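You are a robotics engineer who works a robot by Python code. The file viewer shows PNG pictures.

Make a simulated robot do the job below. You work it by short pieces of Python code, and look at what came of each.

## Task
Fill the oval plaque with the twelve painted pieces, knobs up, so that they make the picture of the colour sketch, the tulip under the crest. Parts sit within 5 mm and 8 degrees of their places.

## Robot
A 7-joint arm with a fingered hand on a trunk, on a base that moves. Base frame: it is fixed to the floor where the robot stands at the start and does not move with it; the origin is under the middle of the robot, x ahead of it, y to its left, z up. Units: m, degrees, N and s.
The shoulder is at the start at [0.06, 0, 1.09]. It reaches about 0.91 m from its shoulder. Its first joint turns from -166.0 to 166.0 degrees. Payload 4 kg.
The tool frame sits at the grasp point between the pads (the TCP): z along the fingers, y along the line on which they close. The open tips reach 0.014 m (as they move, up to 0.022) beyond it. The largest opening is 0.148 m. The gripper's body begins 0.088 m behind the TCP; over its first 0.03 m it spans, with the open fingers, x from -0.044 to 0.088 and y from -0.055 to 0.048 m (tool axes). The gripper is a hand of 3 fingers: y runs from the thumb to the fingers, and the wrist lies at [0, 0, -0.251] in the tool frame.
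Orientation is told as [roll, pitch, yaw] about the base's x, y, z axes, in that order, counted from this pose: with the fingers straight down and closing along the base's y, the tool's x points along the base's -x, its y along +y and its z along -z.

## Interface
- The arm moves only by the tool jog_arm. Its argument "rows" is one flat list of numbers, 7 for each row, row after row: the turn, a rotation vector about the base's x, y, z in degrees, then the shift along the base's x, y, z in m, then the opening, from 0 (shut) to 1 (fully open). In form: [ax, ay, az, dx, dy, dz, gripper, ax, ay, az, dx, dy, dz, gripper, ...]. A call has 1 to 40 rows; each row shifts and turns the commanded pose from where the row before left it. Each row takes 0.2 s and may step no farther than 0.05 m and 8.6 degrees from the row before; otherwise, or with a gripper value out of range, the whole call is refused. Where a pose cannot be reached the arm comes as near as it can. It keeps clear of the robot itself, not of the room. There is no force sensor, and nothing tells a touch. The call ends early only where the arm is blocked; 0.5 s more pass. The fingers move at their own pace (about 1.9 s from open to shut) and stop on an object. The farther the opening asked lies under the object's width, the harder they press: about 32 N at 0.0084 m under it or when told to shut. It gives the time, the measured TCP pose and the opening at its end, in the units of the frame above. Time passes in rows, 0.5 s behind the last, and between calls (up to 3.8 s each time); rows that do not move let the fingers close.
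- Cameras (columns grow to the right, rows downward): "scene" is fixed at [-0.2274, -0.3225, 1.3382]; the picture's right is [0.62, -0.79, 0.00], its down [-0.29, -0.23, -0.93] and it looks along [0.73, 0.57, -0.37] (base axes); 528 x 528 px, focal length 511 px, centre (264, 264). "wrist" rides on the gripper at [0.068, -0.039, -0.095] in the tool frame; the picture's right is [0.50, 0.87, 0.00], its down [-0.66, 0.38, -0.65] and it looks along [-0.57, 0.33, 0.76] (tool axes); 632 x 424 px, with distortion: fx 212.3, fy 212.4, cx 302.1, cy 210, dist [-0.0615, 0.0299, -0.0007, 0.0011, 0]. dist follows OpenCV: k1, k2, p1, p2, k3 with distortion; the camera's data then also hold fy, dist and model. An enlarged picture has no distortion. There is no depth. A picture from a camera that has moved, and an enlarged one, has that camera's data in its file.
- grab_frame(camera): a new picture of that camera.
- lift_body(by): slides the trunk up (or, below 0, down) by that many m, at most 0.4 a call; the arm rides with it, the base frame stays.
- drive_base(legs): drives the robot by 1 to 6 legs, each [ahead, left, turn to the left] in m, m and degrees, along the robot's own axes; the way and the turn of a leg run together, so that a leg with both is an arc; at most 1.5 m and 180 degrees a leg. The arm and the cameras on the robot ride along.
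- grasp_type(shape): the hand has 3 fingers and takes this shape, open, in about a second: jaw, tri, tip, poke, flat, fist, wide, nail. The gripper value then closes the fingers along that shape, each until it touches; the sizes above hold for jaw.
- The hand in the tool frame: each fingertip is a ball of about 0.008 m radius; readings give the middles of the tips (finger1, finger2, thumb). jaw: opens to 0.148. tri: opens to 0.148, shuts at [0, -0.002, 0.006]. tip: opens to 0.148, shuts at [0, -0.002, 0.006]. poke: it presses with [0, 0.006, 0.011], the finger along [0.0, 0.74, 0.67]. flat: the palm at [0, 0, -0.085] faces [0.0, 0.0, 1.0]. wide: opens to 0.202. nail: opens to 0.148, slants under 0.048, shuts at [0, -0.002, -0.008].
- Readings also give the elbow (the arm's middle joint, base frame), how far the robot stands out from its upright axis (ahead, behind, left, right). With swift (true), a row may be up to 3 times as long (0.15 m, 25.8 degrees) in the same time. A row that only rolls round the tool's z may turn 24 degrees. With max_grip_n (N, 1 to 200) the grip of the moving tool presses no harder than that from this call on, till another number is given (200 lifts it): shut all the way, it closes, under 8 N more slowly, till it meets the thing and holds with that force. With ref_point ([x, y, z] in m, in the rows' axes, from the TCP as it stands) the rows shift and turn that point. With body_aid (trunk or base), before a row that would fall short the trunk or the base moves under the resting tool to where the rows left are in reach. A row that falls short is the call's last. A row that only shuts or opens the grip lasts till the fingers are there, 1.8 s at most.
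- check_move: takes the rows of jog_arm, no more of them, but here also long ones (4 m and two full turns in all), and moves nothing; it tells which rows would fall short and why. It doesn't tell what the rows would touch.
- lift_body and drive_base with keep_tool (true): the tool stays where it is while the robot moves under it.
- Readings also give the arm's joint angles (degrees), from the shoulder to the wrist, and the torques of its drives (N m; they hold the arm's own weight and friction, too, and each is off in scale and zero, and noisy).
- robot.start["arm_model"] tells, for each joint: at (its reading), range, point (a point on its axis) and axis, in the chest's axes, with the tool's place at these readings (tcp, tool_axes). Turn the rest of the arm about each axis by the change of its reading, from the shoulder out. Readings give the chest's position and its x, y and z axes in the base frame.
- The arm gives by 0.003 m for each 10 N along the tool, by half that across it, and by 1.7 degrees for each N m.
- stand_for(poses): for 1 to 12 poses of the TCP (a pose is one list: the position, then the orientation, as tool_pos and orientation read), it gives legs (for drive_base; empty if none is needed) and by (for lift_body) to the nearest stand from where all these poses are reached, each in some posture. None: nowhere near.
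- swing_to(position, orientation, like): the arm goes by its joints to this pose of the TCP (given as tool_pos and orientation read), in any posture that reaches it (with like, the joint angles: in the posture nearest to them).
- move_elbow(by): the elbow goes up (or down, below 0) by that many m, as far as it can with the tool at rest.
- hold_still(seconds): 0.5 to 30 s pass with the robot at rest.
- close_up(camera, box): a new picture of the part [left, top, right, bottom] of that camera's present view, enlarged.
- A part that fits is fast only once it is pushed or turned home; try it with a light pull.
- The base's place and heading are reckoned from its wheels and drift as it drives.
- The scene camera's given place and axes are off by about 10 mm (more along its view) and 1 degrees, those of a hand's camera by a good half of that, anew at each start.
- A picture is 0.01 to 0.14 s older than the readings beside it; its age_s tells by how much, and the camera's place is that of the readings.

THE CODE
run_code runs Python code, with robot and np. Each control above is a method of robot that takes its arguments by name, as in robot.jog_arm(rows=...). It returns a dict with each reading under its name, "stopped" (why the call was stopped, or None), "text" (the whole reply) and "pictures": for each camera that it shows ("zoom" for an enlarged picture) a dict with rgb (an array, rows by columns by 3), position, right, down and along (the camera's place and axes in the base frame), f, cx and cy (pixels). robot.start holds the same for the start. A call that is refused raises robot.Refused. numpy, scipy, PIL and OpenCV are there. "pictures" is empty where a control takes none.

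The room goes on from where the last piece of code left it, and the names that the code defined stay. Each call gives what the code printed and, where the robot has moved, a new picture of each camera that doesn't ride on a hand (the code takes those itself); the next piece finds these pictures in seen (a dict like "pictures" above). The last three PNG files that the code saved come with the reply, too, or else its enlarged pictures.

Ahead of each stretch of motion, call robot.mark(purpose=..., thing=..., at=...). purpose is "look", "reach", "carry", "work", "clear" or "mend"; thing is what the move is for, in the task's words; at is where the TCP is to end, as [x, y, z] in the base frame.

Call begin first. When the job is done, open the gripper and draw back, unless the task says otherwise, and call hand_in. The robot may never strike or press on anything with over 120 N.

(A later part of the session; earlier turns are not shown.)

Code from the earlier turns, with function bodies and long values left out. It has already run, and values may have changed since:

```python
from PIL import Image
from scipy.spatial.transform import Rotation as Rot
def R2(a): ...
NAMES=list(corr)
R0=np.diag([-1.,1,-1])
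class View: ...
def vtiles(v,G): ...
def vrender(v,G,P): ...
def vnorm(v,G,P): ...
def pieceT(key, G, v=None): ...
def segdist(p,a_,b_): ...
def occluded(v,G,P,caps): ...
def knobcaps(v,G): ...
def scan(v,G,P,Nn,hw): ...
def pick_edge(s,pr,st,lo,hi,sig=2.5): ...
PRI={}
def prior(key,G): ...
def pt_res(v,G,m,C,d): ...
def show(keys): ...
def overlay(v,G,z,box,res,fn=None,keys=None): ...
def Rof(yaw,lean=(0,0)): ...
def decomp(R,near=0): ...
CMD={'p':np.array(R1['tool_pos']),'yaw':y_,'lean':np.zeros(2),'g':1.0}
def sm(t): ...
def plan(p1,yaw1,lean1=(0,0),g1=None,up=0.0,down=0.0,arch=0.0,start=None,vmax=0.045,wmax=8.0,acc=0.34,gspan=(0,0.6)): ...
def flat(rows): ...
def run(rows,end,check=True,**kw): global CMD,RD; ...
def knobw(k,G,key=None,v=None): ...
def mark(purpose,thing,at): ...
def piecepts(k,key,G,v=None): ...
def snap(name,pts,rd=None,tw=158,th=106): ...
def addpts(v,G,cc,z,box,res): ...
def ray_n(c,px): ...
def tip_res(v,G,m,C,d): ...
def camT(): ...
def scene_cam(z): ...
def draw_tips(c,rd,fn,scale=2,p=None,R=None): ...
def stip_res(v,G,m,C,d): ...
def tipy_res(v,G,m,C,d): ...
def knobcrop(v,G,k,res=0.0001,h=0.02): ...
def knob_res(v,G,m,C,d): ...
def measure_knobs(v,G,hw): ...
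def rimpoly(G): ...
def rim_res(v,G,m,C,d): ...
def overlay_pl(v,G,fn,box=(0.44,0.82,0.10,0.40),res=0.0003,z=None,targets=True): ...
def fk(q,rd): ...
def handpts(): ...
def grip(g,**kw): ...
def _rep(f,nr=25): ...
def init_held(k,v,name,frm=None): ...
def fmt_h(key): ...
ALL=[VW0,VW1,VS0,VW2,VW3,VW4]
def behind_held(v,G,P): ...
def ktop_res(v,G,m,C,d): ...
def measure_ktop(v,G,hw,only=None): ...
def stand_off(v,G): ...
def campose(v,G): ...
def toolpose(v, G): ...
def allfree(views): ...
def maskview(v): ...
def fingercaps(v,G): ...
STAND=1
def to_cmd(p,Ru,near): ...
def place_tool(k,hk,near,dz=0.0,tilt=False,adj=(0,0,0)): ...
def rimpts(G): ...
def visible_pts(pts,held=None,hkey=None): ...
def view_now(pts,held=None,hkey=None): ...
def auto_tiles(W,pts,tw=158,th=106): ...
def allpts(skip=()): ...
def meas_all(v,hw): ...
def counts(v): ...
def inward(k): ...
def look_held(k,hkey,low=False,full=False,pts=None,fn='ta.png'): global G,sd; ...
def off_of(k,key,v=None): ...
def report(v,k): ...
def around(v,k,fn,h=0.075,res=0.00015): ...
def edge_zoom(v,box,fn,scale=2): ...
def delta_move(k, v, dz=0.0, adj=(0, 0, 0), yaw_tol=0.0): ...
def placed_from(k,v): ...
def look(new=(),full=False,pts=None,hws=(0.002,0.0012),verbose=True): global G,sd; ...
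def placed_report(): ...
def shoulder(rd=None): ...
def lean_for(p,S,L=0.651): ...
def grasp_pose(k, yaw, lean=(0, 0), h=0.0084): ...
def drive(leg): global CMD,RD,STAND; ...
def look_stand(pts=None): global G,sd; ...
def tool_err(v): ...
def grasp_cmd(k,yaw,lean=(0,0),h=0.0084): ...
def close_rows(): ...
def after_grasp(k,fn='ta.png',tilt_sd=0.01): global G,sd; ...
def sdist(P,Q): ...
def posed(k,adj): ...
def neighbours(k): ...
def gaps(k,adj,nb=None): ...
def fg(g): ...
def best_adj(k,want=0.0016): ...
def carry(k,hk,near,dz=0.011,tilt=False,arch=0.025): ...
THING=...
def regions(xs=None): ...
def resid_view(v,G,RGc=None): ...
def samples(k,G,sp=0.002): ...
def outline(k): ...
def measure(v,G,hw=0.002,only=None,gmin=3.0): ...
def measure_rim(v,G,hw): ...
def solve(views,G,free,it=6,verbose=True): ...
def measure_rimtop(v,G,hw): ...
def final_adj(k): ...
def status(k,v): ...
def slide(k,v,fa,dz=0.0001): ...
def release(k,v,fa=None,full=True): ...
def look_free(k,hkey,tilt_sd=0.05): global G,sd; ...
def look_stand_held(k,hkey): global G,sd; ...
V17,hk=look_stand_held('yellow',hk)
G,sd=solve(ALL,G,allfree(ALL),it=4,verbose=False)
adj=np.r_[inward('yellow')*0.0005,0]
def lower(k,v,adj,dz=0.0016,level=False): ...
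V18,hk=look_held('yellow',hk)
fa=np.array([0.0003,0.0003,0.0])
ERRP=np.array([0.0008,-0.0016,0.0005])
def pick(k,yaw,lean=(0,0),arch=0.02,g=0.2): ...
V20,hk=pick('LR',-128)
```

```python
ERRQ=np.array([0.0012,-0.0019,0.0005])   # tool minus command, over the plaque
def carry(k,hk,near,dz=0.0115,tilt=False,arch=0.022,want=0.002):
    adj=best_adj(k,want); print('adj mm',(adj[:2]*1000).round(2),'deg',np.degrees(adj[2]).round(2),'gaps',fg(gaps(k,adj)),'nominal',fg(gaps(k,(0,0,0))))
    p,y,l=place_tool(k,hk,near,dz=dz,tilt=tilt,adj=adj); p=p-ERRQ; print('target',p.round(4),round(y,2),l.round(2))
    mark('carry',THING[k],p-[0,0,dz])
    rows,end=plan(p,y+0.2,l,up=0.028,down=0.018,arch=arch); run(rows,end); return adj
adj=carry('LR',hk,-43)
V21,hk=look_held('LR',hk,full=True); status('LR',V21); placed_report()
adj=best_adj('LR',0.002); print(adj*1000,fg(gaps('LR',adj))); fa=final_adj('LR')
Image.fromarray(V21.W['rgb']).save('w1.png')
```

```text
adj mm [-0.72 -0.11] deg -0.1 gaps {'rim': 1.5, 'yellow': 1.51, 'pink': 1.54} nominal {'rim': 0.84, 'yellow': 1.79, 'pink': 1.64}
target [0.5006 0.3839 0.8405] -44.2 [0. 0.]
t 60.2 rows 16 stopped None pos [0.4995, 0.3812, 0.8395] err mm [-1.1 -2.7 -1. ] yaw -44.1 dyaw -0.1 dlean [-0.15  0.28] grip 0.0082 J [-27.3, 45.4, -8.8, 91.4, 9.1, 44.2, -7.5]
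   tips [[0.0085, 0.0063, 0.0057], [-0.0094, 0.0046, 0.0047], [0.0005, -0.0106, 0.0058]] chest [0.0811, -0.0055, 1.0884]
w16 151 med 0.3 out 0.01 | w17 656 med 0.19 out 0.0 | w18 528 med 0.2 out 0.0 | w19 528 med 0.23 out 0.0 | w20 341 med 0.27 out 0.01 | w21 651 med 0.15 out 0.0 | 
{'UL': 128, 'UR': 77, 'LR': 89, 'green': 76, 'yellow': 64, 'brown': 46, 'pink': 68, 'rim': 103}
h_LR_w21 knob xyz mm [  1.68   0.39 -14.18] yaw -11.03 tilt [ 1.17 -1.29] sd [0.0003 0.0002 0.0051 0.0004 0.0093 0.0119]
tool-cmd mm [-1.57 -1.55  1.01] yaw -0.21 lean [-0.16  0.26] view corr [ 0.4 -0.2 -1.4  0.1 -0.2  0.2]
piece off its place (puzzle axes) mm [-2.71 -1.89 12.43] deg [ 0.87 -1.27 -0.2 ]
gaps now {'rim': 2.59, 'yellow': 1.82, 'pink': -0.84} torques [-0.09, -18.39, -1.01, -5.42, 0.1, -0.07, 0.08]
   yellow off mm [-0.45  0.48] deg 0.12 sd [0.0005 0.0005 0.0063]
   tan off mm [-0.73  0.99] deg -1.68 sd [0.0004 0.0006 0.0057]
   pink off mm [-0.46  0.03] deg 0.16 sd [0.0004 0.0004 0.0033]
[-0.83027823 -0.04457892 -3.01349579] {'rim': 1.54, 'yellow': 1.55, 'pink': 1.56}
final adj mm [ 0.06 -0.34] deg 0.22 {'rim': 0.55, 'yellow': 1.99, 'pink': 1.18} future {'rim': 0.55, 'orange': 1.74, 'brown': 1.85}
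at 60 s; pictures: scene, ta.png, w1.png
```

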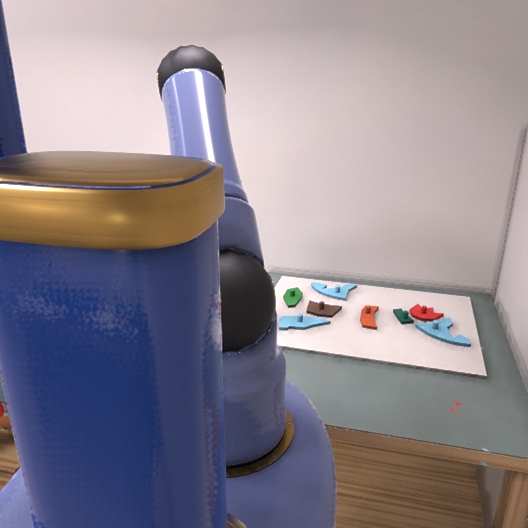

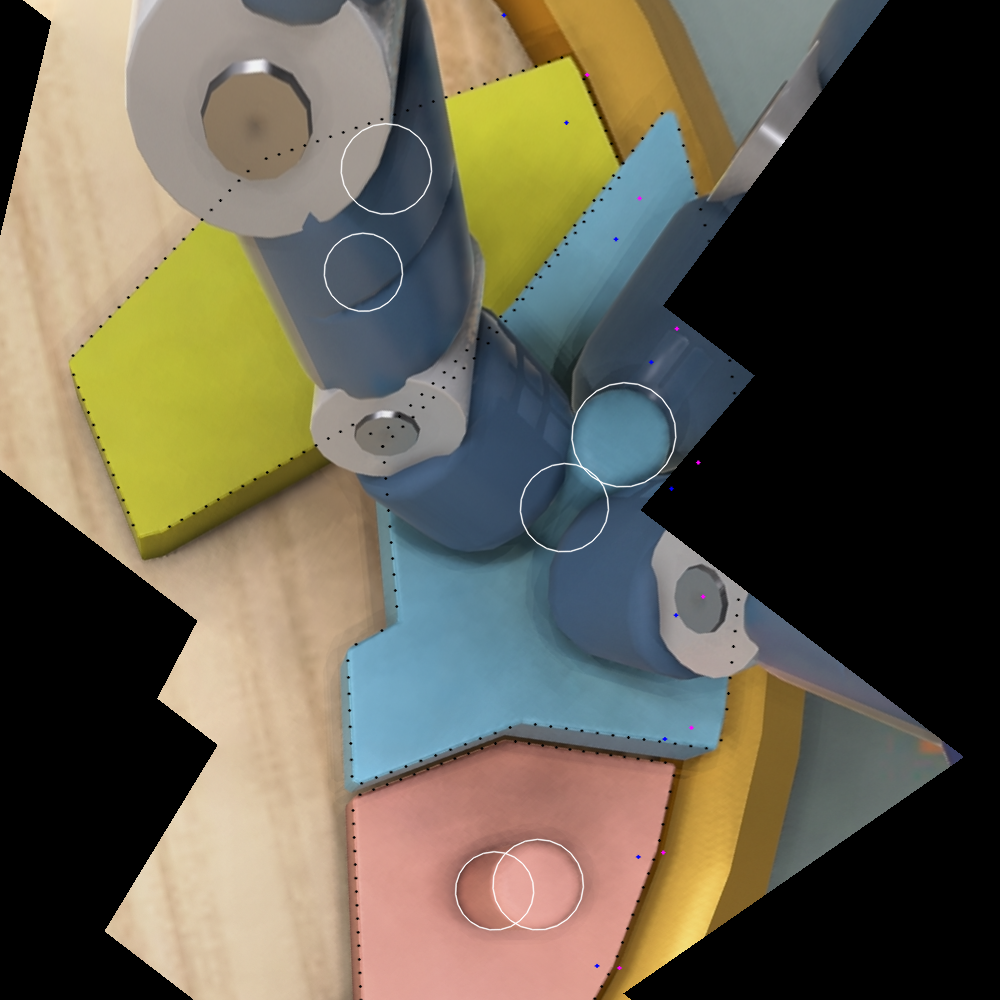

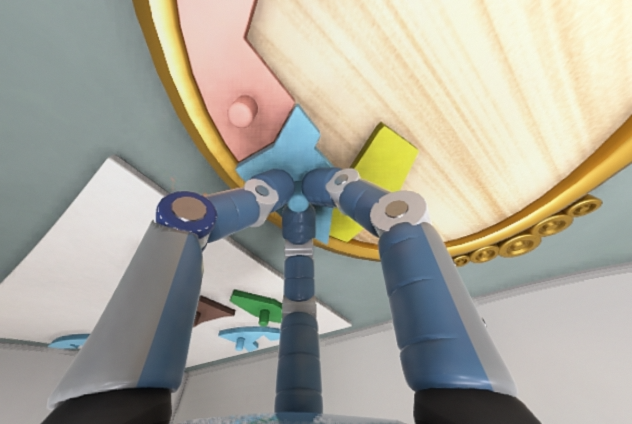

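```python
def fit_err():
    global EM
    A_=[];b_=[];zz=[];yy=[]
    for v in ALL:
        if hasattr(v,'cmd'):
            Rt,pt=toolpose(v,G); b=stand_off(v,G)
            if b is not None: Rb=Rot.from_euler('z',b[2]).as_matrix(); pt=Rb.T@(pt-[b[0],b[1],0]); Rt=Rb.T@Rt
            e=pt-v.cmd['p']; Rz=R2(np.radians(v.cmd['yaw'])); onp=v.cmd['p'][1]>0.33
            for j in range(2):
                row=np.zeros(10); row[2*(v.stand-1)+j]=1; row[6:8]=Rz[j]; row[8+j]=onp-0.5; A_.append(row); b_.append(e[j])
            if v.stand==STAND: zz.append(e[2]); yy.append(decomp(Rt,v.cmd['yaw'])[0]-v.cmd['yaw'])
    A_=np.array(A_); b_=np.array(b_); x=np.linalg.lstsq(np.vstack([A_,0.1*np.eye(10)]),np.r_[b_,np.zeros(10)],rcond=None)[0]
    EM=(x,np.mean(zz),np.mean(yy)); print('error model mm',(x*1000).round(2),'z',round(EM[1]*1000,2),'yaw',round(EM[2],2),'rms',np.std(A_@x-b_).round(5))
def err_at(yaw,onp):
    x=EM[0]; return np.r_[x[2*(STAND-1):2*STAND]+R2(np.radians(yaw))@x[6:8]+(onp-0.5)*x[8:10],EM[1]]
fit_err()
lower('LR',V21,adj,dz=0.0016)
V22,hk=look_held('LR',hk); status('LR',V22)
```

```text
error model mm [ 1.09  0.06  0.64 -2.29  0.08 -2.61 -1.54 -0.32  0.18 -0.26] z 0.64 yaw -0.25 rms 0.00043
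delta mm [  2.59  -0.48 -10.83] deg 0.03 lean [0. 0.]
t 62.2 rows 7 stopped None pos [0.5014, 0.3798, 0.8296] err mm [-1.7 -3.6 -0.1] yaw -44.1 dyaw -0.12 dlean [-0.07  0.21] grip 0.0082 J [-26.8, 46.8, -8.5, 91.0, 9.3, 43.2, -7.9]
   tips [[0.0085, 0.0063, 0.0057], [-0.0094, 0.0046, 0.0047], [0.0005, -0.0106, 0.0058]] chest [0.0811, -0.0056, 1.0884]
w22 599 med 0.14 out 0.0 | 
{'UL': 128, 'UR': 63, 'LR': 64, 'green': 82, 'yellow': 64, 'brown': 39, 'pink': 64, 'rim': 95}
h_LR_w22 knob xyz mm [  1.76   0.41 -14.19] yaw -11.05 tilt [ 1.15 -1.59] sd [0.0002 0.0002 0.0038 0.0004 0.0091 0.0111]
tool-cmd mm [-1.27 -2.03  0.73] yaw -0.25 lean [-0.13  0.23] view corr [ 0.6  0.5 -1.4  0.4  1.2 -0.2]
piece off its place (puzzle axes) mm [-0.2  -0.03  1.32] deg [ 0.88 -1.56 -0.23]
gaps now {'rim': 0.86, 'yellow': 1.98, 'pink': 1.69} torques [0.02, -18.46, -1.03, -5.29, 0.04, 0.0, 0.03]
at 62 s; pictures: scene, ta.png
```

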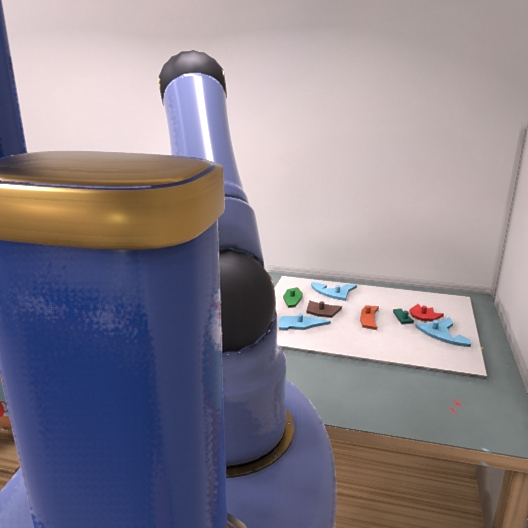

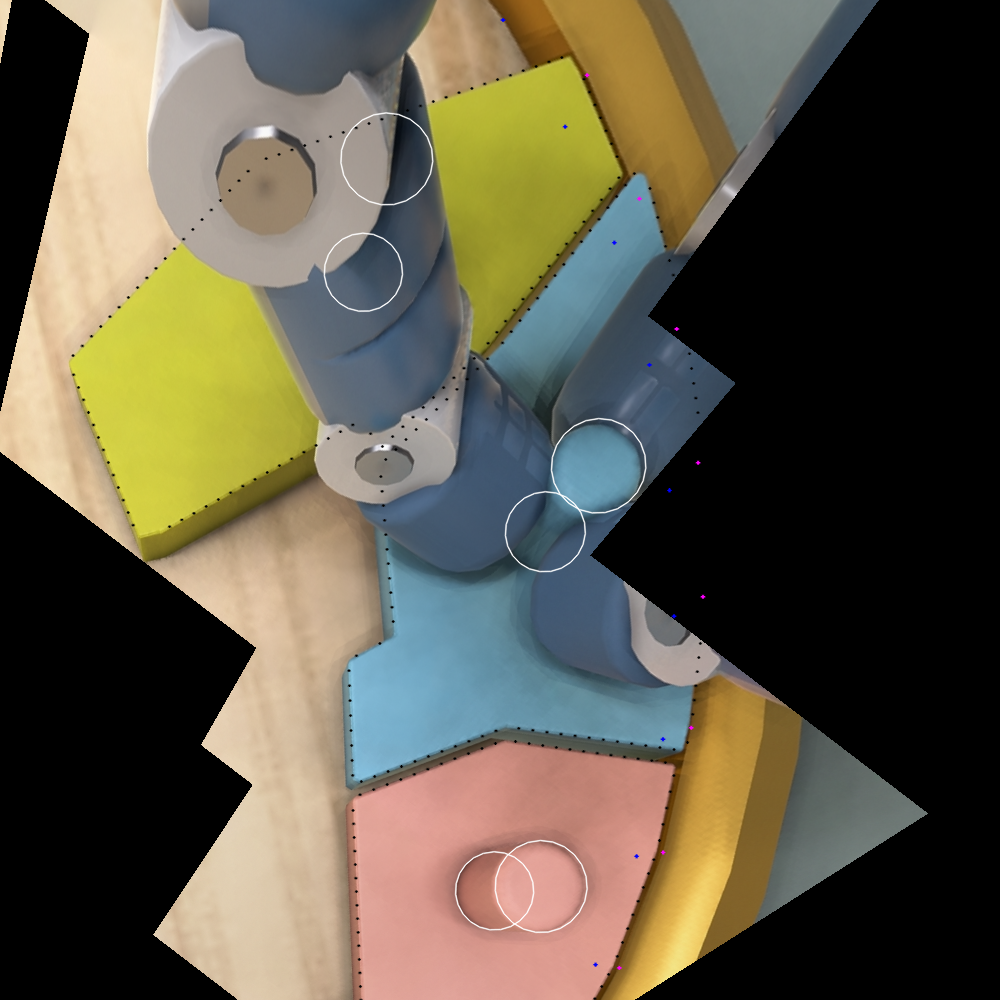

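```python
V23=release('LR',V22); fit_err()
```

```text
t 63.4 rows 1 stopped None pos [0.5014, 0.3798, 0.8298] err mm [-1.7 -3.6  0.1] yaw -44.1 dyaw -0.12 dlean [-0.07  0.21] grip 0.0299 J [-26.8, 46.8, -8.5, 91.0, 9.3, 43.2, -7.9]
   tips [[0.0193, 0.0106, 0.0054], [-0.0196, 0.0116, 0.0046], [0.0002, -0.0227, 0.0056]] chest [0.0811, -0.0056, 1.0884]
w18 528 med 0.19 out 0.0 | w19 528 med 0.23 out 0.0 | w20 341 med 0.27 out 0.01 | w21 651 med 0.15 out 0.0 | w22 599 med 0.13 out 0.0 | w23 663 med 0.12 out 0.0 | 
{'UL': 141, 'UR': 37, 'LR': 73, 'green': 97, 'yellow': 67, 'brown': 67, 'pink': 82, 'rim': 99}
tool-cmd mm [-1.66 -2.1   0.8 ] yaw -0.22 lean [-0.14  0.23] view corr [ 0.6  0.3 -0.9  0.3  0.8 -0.3]
   LR off mm [-0.38 -0.3 ] deg -0.19 sd [0.0006 0.0004 0.0054]
   yellow off mm [-0.42  0.53] deg 0.13 sd [0.0005 0.0005 0.0059]
   tan off mm [-0.72  0.99] deg -1.68 sd [0.0004 0.0006 0.0057]
   pink off mm [-0.43  0.03] deg 0.15 sd [0.0004 0.0003 0.0032]
gaps {'rim': 1.1, 'yellow': 2.07, 'pink': 1.49}
error model mm [ 1.15  0.06  0.71 -2.27 -0.18 -2.75 -1.63 -0.36  0.12 -0.25] z 0.6 yaw -0.23 rms 0.00041
at 63 s; pictures: scene, ta.png
```

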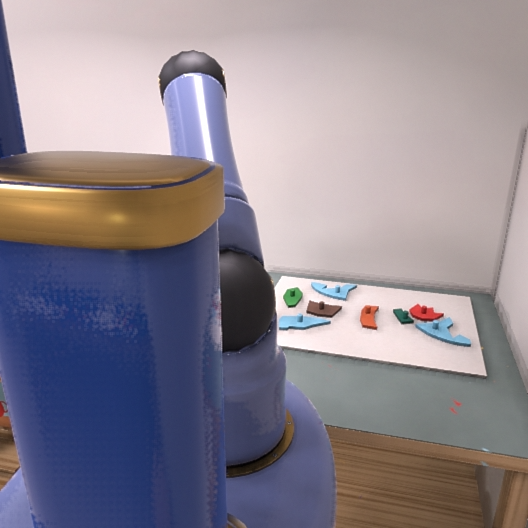

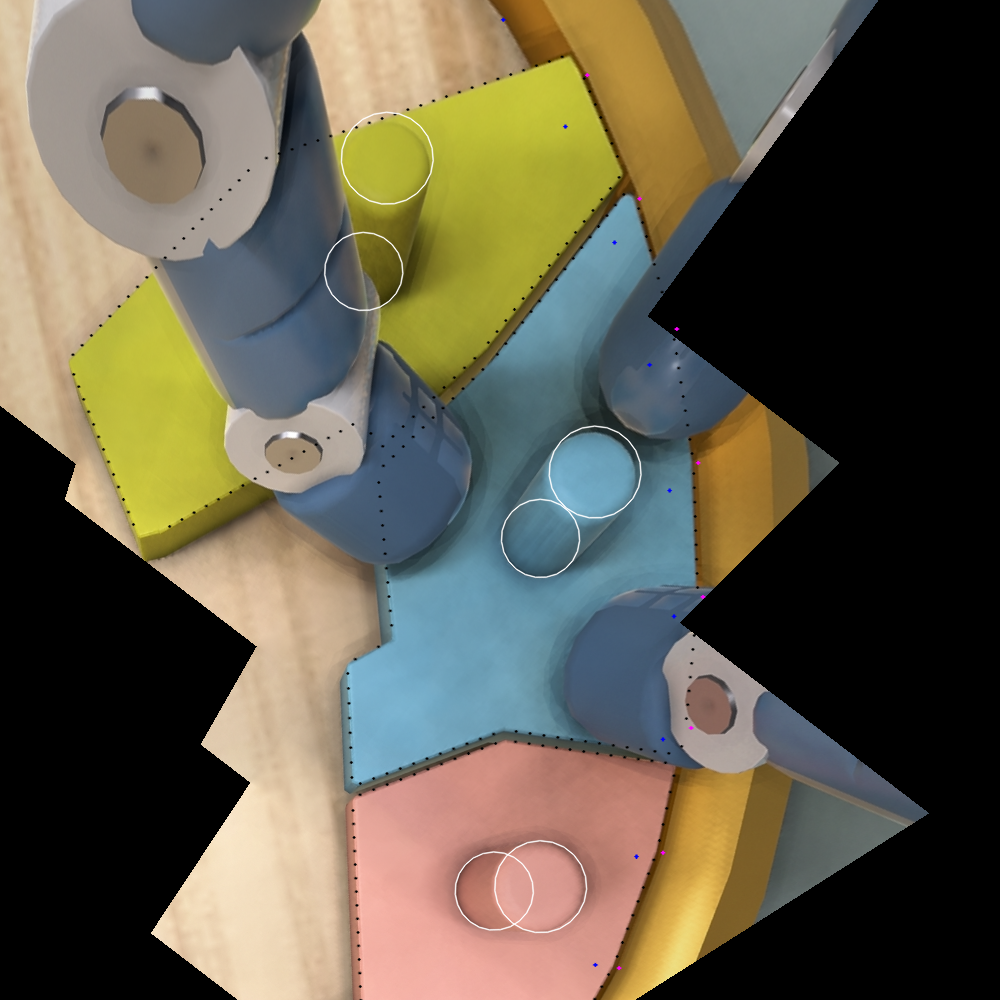

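```python
def finger_clear(center,yaw,others):
    # smallest gap between the open fingers round a knob at center and other knobs
    best=1
    for az in (yaw-90,yaw+150,yaw+30):
        d=np.array([np.cos(np.radians(az)),np.sin(np.radians(az))])
        for tt in np.linspace(0,1,8):
            for r_,z_ in ((0.0235+tt*0.016,0.011+tt*0.016),(0.0165+tt*0.014,0.011+tt*0.016)):
                P=center+d*r_
                for o in others:
                    h=max(np.linalg.norm(P-o)-0.006,0); best=min(best,np.hypot(h,max(z_-0.016,0))-0.0115)
    return best
def clear_for(k,yaw,placed):
    dy=(np.degrees(G['pl'][2]-G['p_'+k][2])+180)%360-180
    if k=='UR': dy%=360
    sheet=[knobw(j,G)[:2] for j in NAMES if j!=k and j not in placed]; pl_=lambda j:R2(G['pl'][2])@G['k_'+j]+G['pl'][:2]
    return round(1000*finger_clear(knobw(k,G)[:2],yaw,sheet),1) if sheet else 99,round(1000*finger_clear(pl_(k),yaw+dy,[pl_(j) for j in placed]),1),round(yaw+dy)
done=['pink','tan','yellow','LR']
for k in ['LL','brown','orange','stem','green','UR','UL','red']:
    print(k,{y:tuple(float(x) for x in clear_for(k,y,done)) for y in range(-150,61,15)}); done=done+[k]
def pick(k,yaw,lean=(0,0),arch=0.02,g=0.2):
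    p,y,l=grasp_cmd(k,yaw,lean,h=0.0089); p=p-err_at(yaw,0)
    mark('reach',THING[k],p)
    rows,end=plan(p,y,l,g1=g,up=0.026,down=0.026,arch=arch,gspan=(0.3,0.6))
    t=robot.check_move(rows=flat(rows))['text']
    if not t.startswith('every row'): print(t); raise RuntimeError
    run(np.vstack([rows,[[0,0,0,0,0,0,g],[0,0,0,0,0,0,0]]]),dict(end,g=0.0),check=False)
    return after_grasp(k)
def carry(k,hk,near,dz=0.0115,tilt=False,arch=0.022,want=0.002):
    adj=best_adj(k,want); print('adj mm',(adj[:2]*1000).round(2),'deg',np.degrees(adj[2]).round(2),'gaps',fg(gaps(k,adj)),'nominal',fg(gaps(k,(0,0,0))))
    p,y,l=place_tool(k,hk,near,dz=dz,tilt=tilt,adj=adj); p=p-err_at(y,1); print('target',p.round(4),round(y,2),l.round(2))
    mark('carry',THING[k],p-[0,0,dz])
    rows,end=plan(p,y-EM[2],l,up=0.028,down=0.018,arch=arch); run(rows,end); return adj
V24,hk=pick('LL',-52)
```

```text
LL {-150: (23.8, 14.0, -47.0), -135: (27.4, 12.6, -32.0), -120: (34.8, 16.7, -17.0), -105: (44.1, 24.6, -2.0), -90: (49.1, 33.9, 13.0), -75: (39.5, 38.3, 28.0), -60: (30.9, 29.3, 43.0), -45: (25.1, 20.3, 58.0), -30: (23.8, 14.0, 73.0), -15: (27.4, 12.6, 88.0), 0: (34.8, 16.7, 103.0), 15: (44.1, 24.6, 118.0), 30: (49.1, 33.9, 133.0), 45: (39.5, 38.3, 148.0), 60: (30.9, 29.3, 163.0)}
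brown {-150: (44.3, 1.8, -130.0), -135: (43.9, 5.6, -115.0), -120: (47.6, 4.2, -100.0), -105: (45.7, 3.9, -85.0), -90: (38.5, 9.3, -70.0), -75: (34.8, 17.6, -55.0), -60: (35.5, 11.2, -40.0), -45: (40.6, 4.1, -25.0), -30: (44.3, 1.8, -10.0), -15: (43.9, 5.6, 5.0), 0: (47.6, 4.2, 20.0), 15: (45.7, 3.9, 35.0), 30: (38.5, 9.3, 50.0), 45: (34.8, 17.6, 65.0), 60: (35.5, 11.2, 80.0)}
orange {-150: (44.9, -4.3, -48.0), -135: (35.5, -4.7, -33.0), -120: (28.1, 0.7, -18.0), -105: (24.3, 8.6, -3.0), -90: (25.4, 16.3, 12.0), -75: (31.0, 13.0, 27.0), -60: (39.5, 9.7, 42.0), -45: (49.2, 1.7, 57.0), -30: (44.9, -4.3, 72.0), -15: (35.5, -4.7, 87.0), 0: (28.1, 0.7, 102.0), 15: (24.3, 8.6, 117.0), 30: (25.4, 16.3, 132.0), 45: (31.0, 13.0, 147.0), 60: (39.5, 9.7, 162.0)}
stem {-150: (8.9, -3.2, -165.0), -135: (14.4, 3.2, -150.0), -120: (13.2, 8.1, -135.0), -105: (17.4, 4.4, -120.0), -90: (14.4, -1.7, -105.0), -75: (6.3, -8.8, -90.0), -60: (1.5, -11.5, -75.0), -45: (2.6, -10.5, -60.0), -30: (8.9, -3.2, -45.0), -15: (14.4, 3.2, -30.0), 0: (13.2, 8.1, -15.0), 15: (17.4, 4.4, 0.0), 30: (14.4, -1.7, 15.0), 45: (6.3, -8.8, 30.0), 60: (1.5, -11.5, 45.0)}
green {-150: (68.2, 15.9, -274.0), -135: (77.7, 12.6, -259.0), -120: (72.4, 5.7, -244.0), -105: (63.7, 3.7, -229.0), -90: (57.3, 1.3, -214.0), -75: (54.4, -0.6, -199.0), -60: (55.5, 3.4, -184.0), -45: (60.4, 11.1, -169.0), -30: (68.2, 15.9, -154.0), -15: (77.7, 12.6, -139.0), 0: (72.4, 5.7, -124.0), 15: (63.7, 3.7, -109.0), 30: (57.3, 1.3, -94.0), 45: (54.4, -0.6, -79.0), 60: (55.5, 3.4, -64.0)}
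UR {-150: (30.7, 11.7, 25.0), -135: (21.9, 3.7, 40.0), -120: (15.9, -1.7, 55.0), -105: (14.7, -1.3, 70.0), -90: (19.0, 4.6, 85.0), -75: (26.9, 12.7, 100.0), -60: (36.3, 20.7, 115.0), -45: (40.0, 19.7, 130.0), -30: (30.7, 11.7, 145.0), -15: (21.9, 3.7, 160.0), 0: (15.9, -1.7, 175.0), 15: (14.7, -1.3, 190.0), 30: (19.0, 4.6, 205.0), 45: (26.9, 12.7, 220.0), 60: (36.3, 20.7, 235.0)}
UL {-150: (156.7, 19.5, -246.0), -135: (150.9, 25.0, -231.0), -120: (148.0, 17.2, -216.0), -105: (148.4, 8.8, -201.0), -90: (152.1, 1.9, -186.0), -75: (158.5, -0.3, -171.0), -60: (167.0, 3.5, -156.0), -45: (164.8, 11.2, -141.0), -30: (156.7, 19.5, -126.0), -15: (150.9, 25.0, -111.0), 0: (148.0, 17.2, -96.0), 15: (148.4, 8.8, -81.0), 30: (152.1, 1.9, -66.0), 45: (158.5, -0.3, -51.0), 60: (167.0, 3.5, -36.0)}
red {-150: (99.0, 7.5, -107.0), -135: (99.0, 3.8, -92.0), -120: (99.0, 6.1, -77.0), -105: (99.0, 13.2, -62.0), -90: (99.0, 8.2, -47.0), -75: (99.0, 4.3, -32.0), -60: (99.0, 6.5, -17.0), -45: (99.0, 13.6, -2.0), -30: (99.0, 7.5, 13.0), -15: (99.0, 3.8, 28.0), 0: (99.0, 6.1, 43.0), 15: (99.0, 13.2, 58.0), 30: (99.0, 8.2, 73.0), 45: (99.0, 4.3, 88.0), 60: (99.0, 6.5, 103.0)}
t 67.7 rows 12 stopped None pos [0.5779, 0.2059, 0.8302] err mm [-2.8 -1.5 -0.7] yaw -52.2 dyaw -0.17 dlean [-0.23  0.46] grip 0.0065 J [-7.8, 42.9, -11.6, 99.6, 12.3, 39.3, -24.5]
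   tips [[0.0107, 0.0064, 0.0055], [-0.0108, 0.0066, 0.0052], [0.0, -0.009, 0.0059]] chest [0.0811, -0.0057, 1.0884]
w24 515 med 0.21 out 0.0 | 
before closing h_LL_tmp knob xyz mm [  1.88  -0.09 -14.35] yaw -106.08 tilt [-0.22  0.56]
{'UL': 78, 'LL': 90, 'red': 89, 'stem': 59, 'green': 29, 'orange': 85, 'brown': 85}
h_LL_w24 knob xyz mm [  2.05   2.35 -14.59] yaw -106.05 tilt [-0.16  0.53] sd [0.0001 0.0001 0.0027 0.0002 0.0055 0.007 ]
tool-cmd mm [-1.88 -0.72  0.25] yaw -0.15 lean [-0.41  0.44] view corr [-0.6  0.9  0.3 -0.6 -0.3 -0.7]
at 68 s; pictures: scene, ta.png
```

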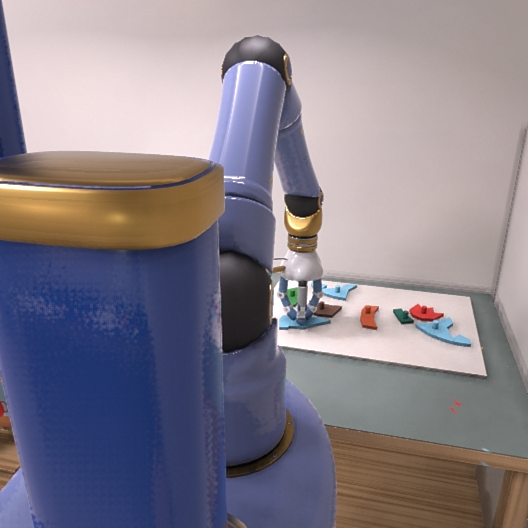

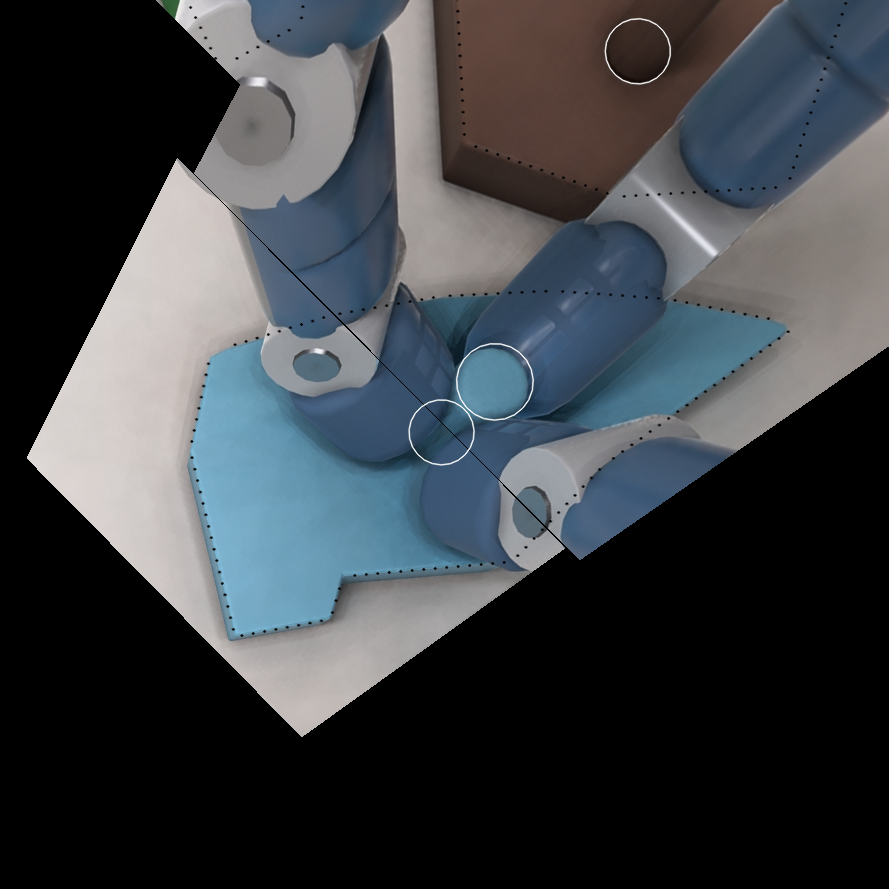

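```python
adj=carry('LL',hk,51,want=0.0018)
V25,hk=look_held('LL',hk,full=True); status('LL',V25); placed_report()
adj=best_adj('LL',0.0018); print(adj*1000,fg(gaps('LL',adj))); fa=final_adj('LL')
```

```text
adj mm [0.81 1.78] deg -0.69 gaps {'rim': 1.7, 'tan': 1.61} nominal {'rim': 0.85, 'tan': -0.35}
target [0.4273 0.506  0.8402] 50.33 [0. 0.]
t 71.9 rows 19 stopped None pos [0.426, 0.5039, 0.8401] err mm [-1.3 -2.1 -0.1] yaw 50.3 dyaw -0.26 dlean [ 0.08 -0.06] grip 0.0061 J [-28.2, 53.3, 12.0, 76.0, -12.3, 52.0, -73.4]
   tips [[0.0107, 0.0064, 0.0055], [-0.0104, 0.0062, 0.0048], [0.0, -0.009, 0.0059]] chest [0.0821, -0.0044, 1.0901]
w20 341 med 0.27 out 0.01 | w21 651 med 0.16 out 0.0 | w22 599 med 0.14 out 0.0 | w23 663 med 0.12 out 0.0 | w24 515 med 0.18 out 0.0 | w25 333 med 0.19 out 0.01 | 
{'LL': 80, 'yellow': 89, 'tan': 77, 'rim': 87}
h_LL_w25 knob xyz mm [  2.27   2.34 -15.17] yaw -104.57 tilt [0.1  1.32] sd [0.0003 0.0002 0.0049 0.0004 0.0137 0.0152]
tool-cmd mm [-0.32 -2.02  0.56] yaw -0.31 lean [-0.02 -0.18] view corr [-0.   1.8 -1.5 -0.2  0.7 -0.3]
piece off its place (puzzle axes) mm [-0.87  3.92 10.87] deg [0.23 1.19 0.68]
gaps now {'rim': -1.81, 'tan': 3.54} torques [0.24, -20.81, 0.32, -5.64, 0.09, -0.09, 0.07]
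   LR off mm [-0.38 -0.27] deg -0.18 sd [0.0006 0.0004 0.0054]
   yellow off mm [-0.42  0.56] deg 0.15 sd [0.0005 0.0004 0.0057]
   tan off mm [-0.49  0.8 ] deg -1.47 sd [0.0004 0.0005 0.0048]
   pink off mm [-0.4   0.06] deg 0.19 sd [0.0004 0.0003 0.0032]
[  0.78464889   1.545176   -11.06703745] {'rim': 1.7, 'tan': 1.61}
final adj mm [-0.39  0.64] deg -0.26 {'rim': 0.52, 'tan': 0.47} future {'rim': 0.52, 'green': 0.98, 'orange': 0.83, 'brown': 2.02}
at 72 s; pictures: scene, ta.png
```

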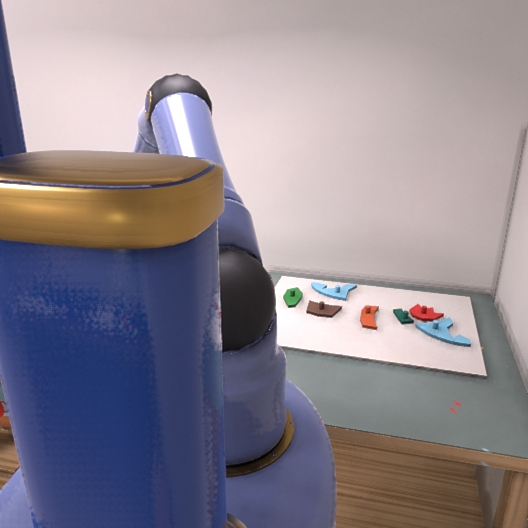

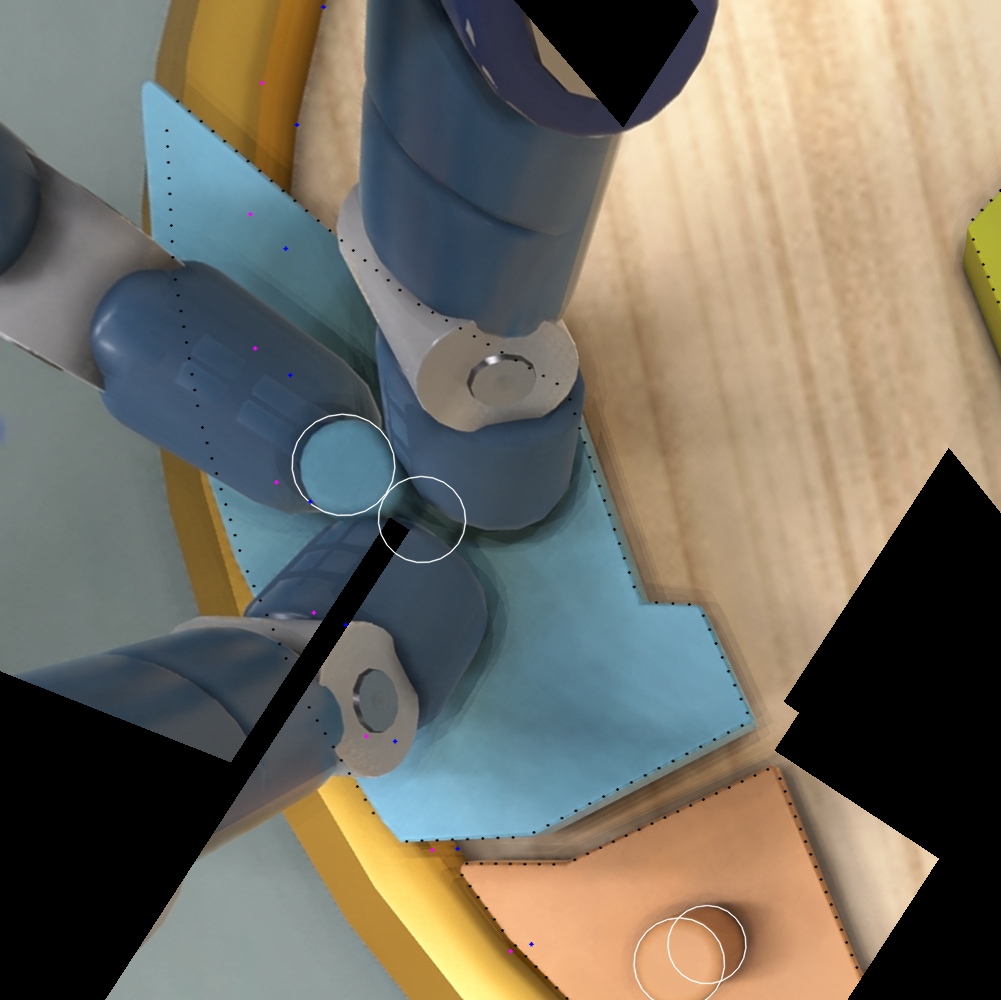

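```python
def refit_held(v,k,tilt_sd=0.05):
    global G,sd
    key=v.state[k]; PRI[key][1][4:]=tilt_sd; PRI[key][1][:2]=0.002; best=None; x0=G[key].copy(); 
    for dx,dy in ((0,0),(0.03,0),(-0.03,0),(0,0.03),(0,-0.03)):
        G[key]=x0+[0,0,0,0,dx,dy]
        for hw in (0.003,0.0015,0.0008):
            measure(v,G,hw,only=[k]); measure_ktop(v,G,hw); G,sd=solve([v],G,[key],verbose=False,it=5)
        M0=v.M; v.M=[m for m in M0 if m.get('k')==k]; r_=resid_view(v,G); v.M=M0; score=np.sum(1/(1+(r_/1.0)**2))
        if best is None or score>best[0]: best=(score,G[key].copy(),len(r_))
    G[key]=best[1]
    for hw in (0.0008,): meas_all(v,hw); G,sd=solve([v],G,['v_'+v.name,key],verbose=False)
    print('score',round(best[0],1),best[2],fmt_h(key),'sd',sd[key].round(4)); report(v,k)
refit_held(V25,'LL'); status('LL',V25); _=around(V25,'LL','ta.png')
```

```text
score 68.3 75 h_LL_w25 knob xyz mm [  2.22   2.36 -14.51] yaw -104.11 tilt [1.97 3.47] sd [0.0002 0.0001 0.0028 0.0003 0.007  0.0095]
tool-cmd mm [-0.32 -2.02  0.56] yaw -0.31 lean [-0.02 -0.18] view corr [-0.   1.7 -1.5 -0.2  0.7 -0.3]
piece off its place (puzzle axes) mm [-0.88  3.87 11.52] deg [2.1  3.34 1.14]
gaps now {'rim': -2.23, 'tan': 3.46} torques [0.24, -20.81, 0.32, -5.64, 0.09, -0.09, 0.07]
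at 72 s; pictures: ta.png
```

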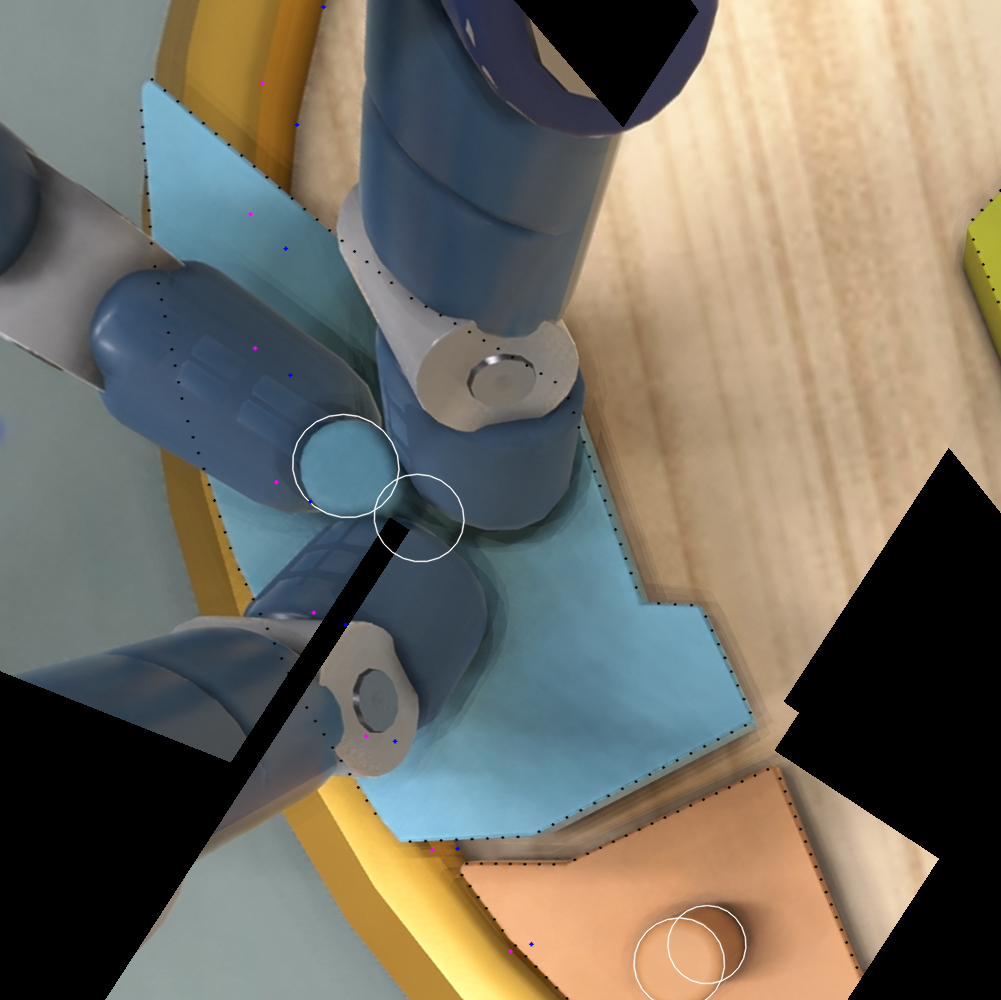

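```python
def target_cmd(k,v,adj,dz,level=True):
    key=v.state[k]; d,e=off_of(k,key,v); tool_err_quiet(v)
    if level and np.hypot(*e[:2])>np.radians(0.9):
        p,y,l=place_tool(k,key,v.cmd['yaw'],dz=dz,tilt=True,adj=adj); return p-v.err[0],y-v.err[1],l-v.err[2]
    p,y=delta_move(k,v,dz=dz,adj=adj); return p,y,v.cmd['lean'].copy()
def tool_err_quiet(v):
    Rt,pt=toolpose(v,G); p,y,l=to_cmd(pt,Rt@R0,v.cmd['yaw']); v.err=(p-v.cmd['p'],y-v.cmd['yaw'],l-v.cmd['lean'])
def lower(k,v,adj,dz=0.0016,level=True,then=None):
    p,y,ln=target_cmd(k,v,adj,dz,level); d,e=off_of(k,v.state[k],v)
    print('delta mm',((p-CMD['p'])*1000).round(2),'deg',round(y-CMD['yaw'],2),'lean',ln.round(2))
    r1,e1=plan(p+[0,0,min(0.0100,d[2])-dz],y,ln,vmax=0.008,wmax=3); r2,e2=plan(p,y,ln,start=e1,vmax=0.005); rows=np.vstack([r1,r2])
    if then is not None:
        p,y,ln=target_cmd(k,v,then,dz,level); r3,e2=plan(p,y,ln,start=e2,vmax=0.004); rows=np.vstack([rows,r3])
    run(rows,e2)
def look_held(k,hkey,full=False,fn='ta.png',x0=None):
    global G,sd
    v=view_now(allpts((k,)),k,hkey); key=v.state[k]; ALL.append(v); PRI[key]=(G[key].copy(),np.array([0.002,0.002,0.1,0.0006,0.05,0.05]))
    for hw in (0.003,0.0015): meas_all(v,hw); G,sd=solve([v],G,['v_'+v.name,key],verbose=False)
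    refit_held(v,k)
    if full: G,sd=solve(ALL,G,allfree(ALL),it=4); print(fmt_h(key)); report(v,k)
    print(counts(v)); status(k,v)
    if fn: around(v,k,fn)
    return v,key
lower('LL',V25,adj,dz=0.002)
V26,hk=look_held('LL',hk); fa=final_adj('LL')
```

```text
delta mm [-1.09 -1.7  -9.33] deg -1.71 lean [-3.95 -0.15]
t 73.6 rows 8 stopped None pos [0.4244, 0.5019, 0.8315] err mm [-1.8 -2.4  0.6] yaw 48.47 dyaw -0.37 dlean [-0.15  0.05] grip 0.0061 J [-30.3, 56.2, 10.4, 71.8, -13.0, 56.6, -70.8]
   tips [[0.0107, 0.0064, 0.0055], [-0.0104, 0.0062, 0.0048], [0.0, -0.009, 0.0059]] chest [0.082, -0.0045, 1.0901]
score 65.7 72 h_LL_w26 knob xyz mm [  2.29   2.4  -14.59] yaw -104.12 tilt [2.01 3.67] sd [0.0002 0.0001 0.0029 0.0003 0.007  0.0094]
tool-cmd mm [-0.41 -2.94  0.44] yaw -0.31 lean [-0.11 -0.12] view corr [-0.9  1.  -1.5 -0.6 -1.4 -0.2]
piece off its place (puzzle axes) mm [1.44 0.98 1.8 ] deg [-0.05  0.17 -0.65]
{'LL': 72, 'LR': 20, 'yellow': 89, 'tan': 62, 'rim': 94}
gaps now {'rim': 2.18, 'tan': 1.12} torques [0.05, -20.96, 0.21, -5.55, -0.01, -0.02, 0.04]
final adj mm [-0.39  0.64] deg -0.26 {'rim': 0.52, 'tan': 0.47} future {'rim': 0.52, 'green': 0.98, 'orange': 0.83, 'brown': 2.02}
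at 74 s; pictures: scene, ta.png
```

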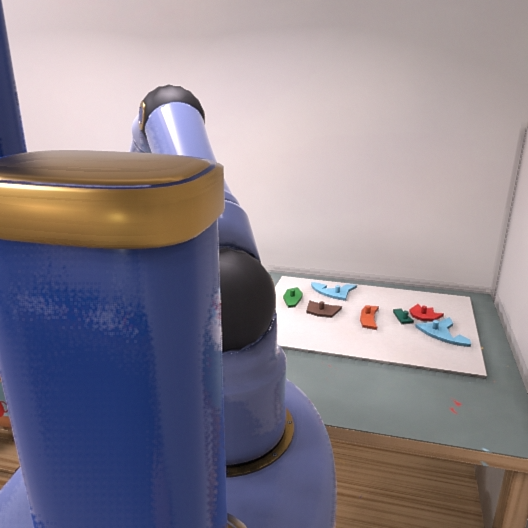

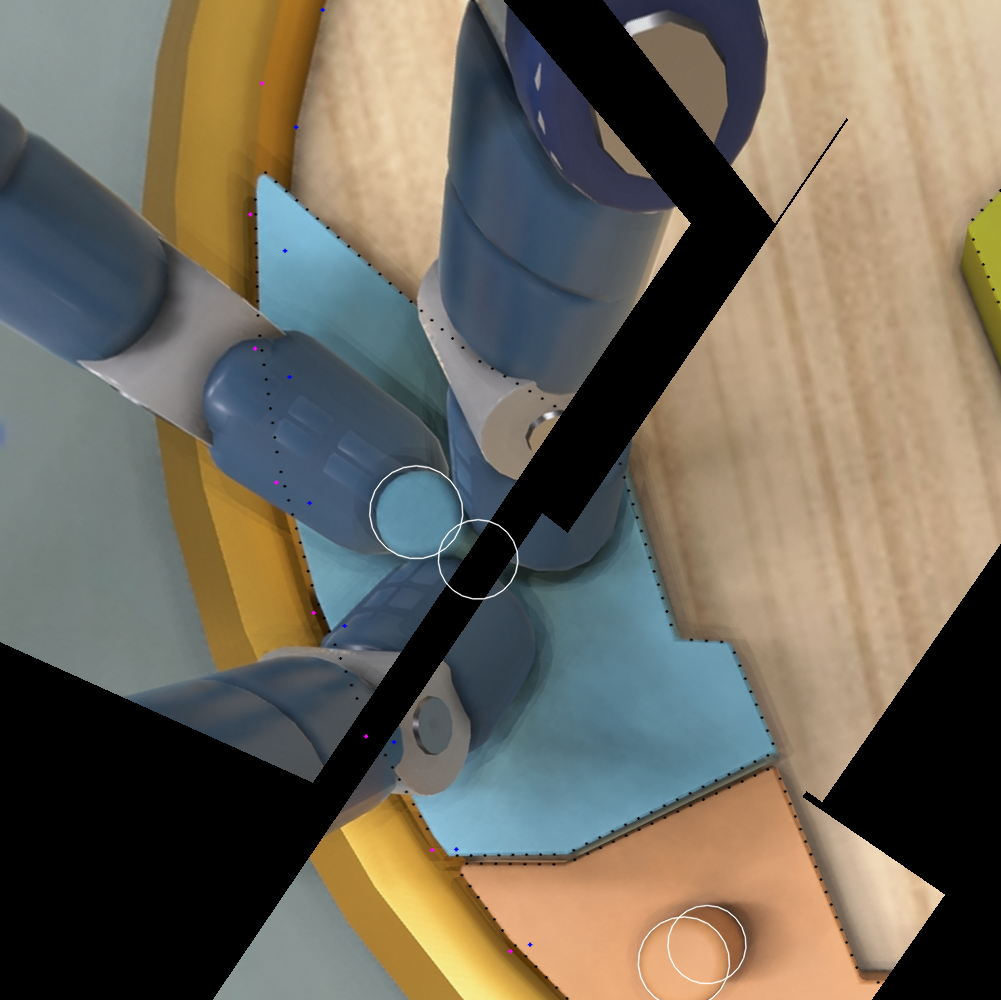

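```python
fa=np.array([-0.0005,0.0002,np.radians(-0.2)]); slide('LL',V26,fa,dz=0.001)
V27=release('LL',V26,fa); fit_err()
```

```text
delta mm [-1.76  1.14 -0.8 ] deg 0.45
t 74.4 rows 3 stopped None pos [0.423, 0.5036, 0.8298] err mm [-1.5 -1.9 -0.3] yaw 49.17 dyaw -0.13 dlean [ 0.   -0.13] grip 0.0061 J [-30.5, 56.2, 10.5, 71.9, -13.1, 56.5, -71.0]
   tips [[0.0107, 0.0064, 0.0055], [-0.0104, 0.0062, 0.0048], [0.0, -0.009, 0.0059]] chest [0.082, -0.0046, 1.0901]
t 75.7 rows 1 stopped None pos [0.423, 0.5038, 0.8299] err mm [-1.5 -1.7 -0.2] yaw 49.17 dyaw -0.13 dlean [ 0.   -0.13] grip 0.0273 J [-30.5, 56.2, 10.5, 71.8, -13.1, 56.5, -71.0]
   tips [[0.0196, 0.0126, 0.0054], [-0.0182, 0.0121, 0.0069], [0.0001, -0.023, 0.0061]] chest [0.0819, -0.0046, 1.0901]
w22 599 med 0.14 out 0.0 | w23 663 med 0.12 out 0.0 | w24 515 med 0.19 out 0.0 | w25 329 med 0.15 out 0.02 | w26 337 med 0.16 out 0.04 | w27 352 med 0.18 out 0.01 | 
{'LL': 79, 'LR': 15, 'yellow': 89, 'tan': 78, 'rim': 91}
tool-cmd mm [-0.34 -2.82  0.82] yaw -0.27 lean [ 0.05 -0.13] view corr [0.4 0.6 0.7 0.1 0.7 0.1]
   LL off mm [-0.32  0.54] deg -0.21 sd [0.0005 0.0004 0.0043]
   LR off mm [-0.37 -0.23] deg -0.14 sd [0.0006 0.0004 0.0053]
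   yellow off mm [-0.41  0.6 ] deg 0.19 sd [0.0004 0.0004 0.0055]
   tan off mm [-0.42  0.75] deg -1.32 sd [0.0004 0.0005 0.0042]
   pink off mm [-0.37  0.1 ] deg 0.21 sd [0.0004 0.0003 0.0032]
gaps {'rim': 0.59, 'tan': 0.49}
error model mm [ 1.01  0.04  0.5  -2.36 -0.1  -2.1  -1.36 -0.19  0.13 -0.24] z 0.57 yaw -0.22 rms 0.0005
at 76 s; pictures: scene, ta.png
```

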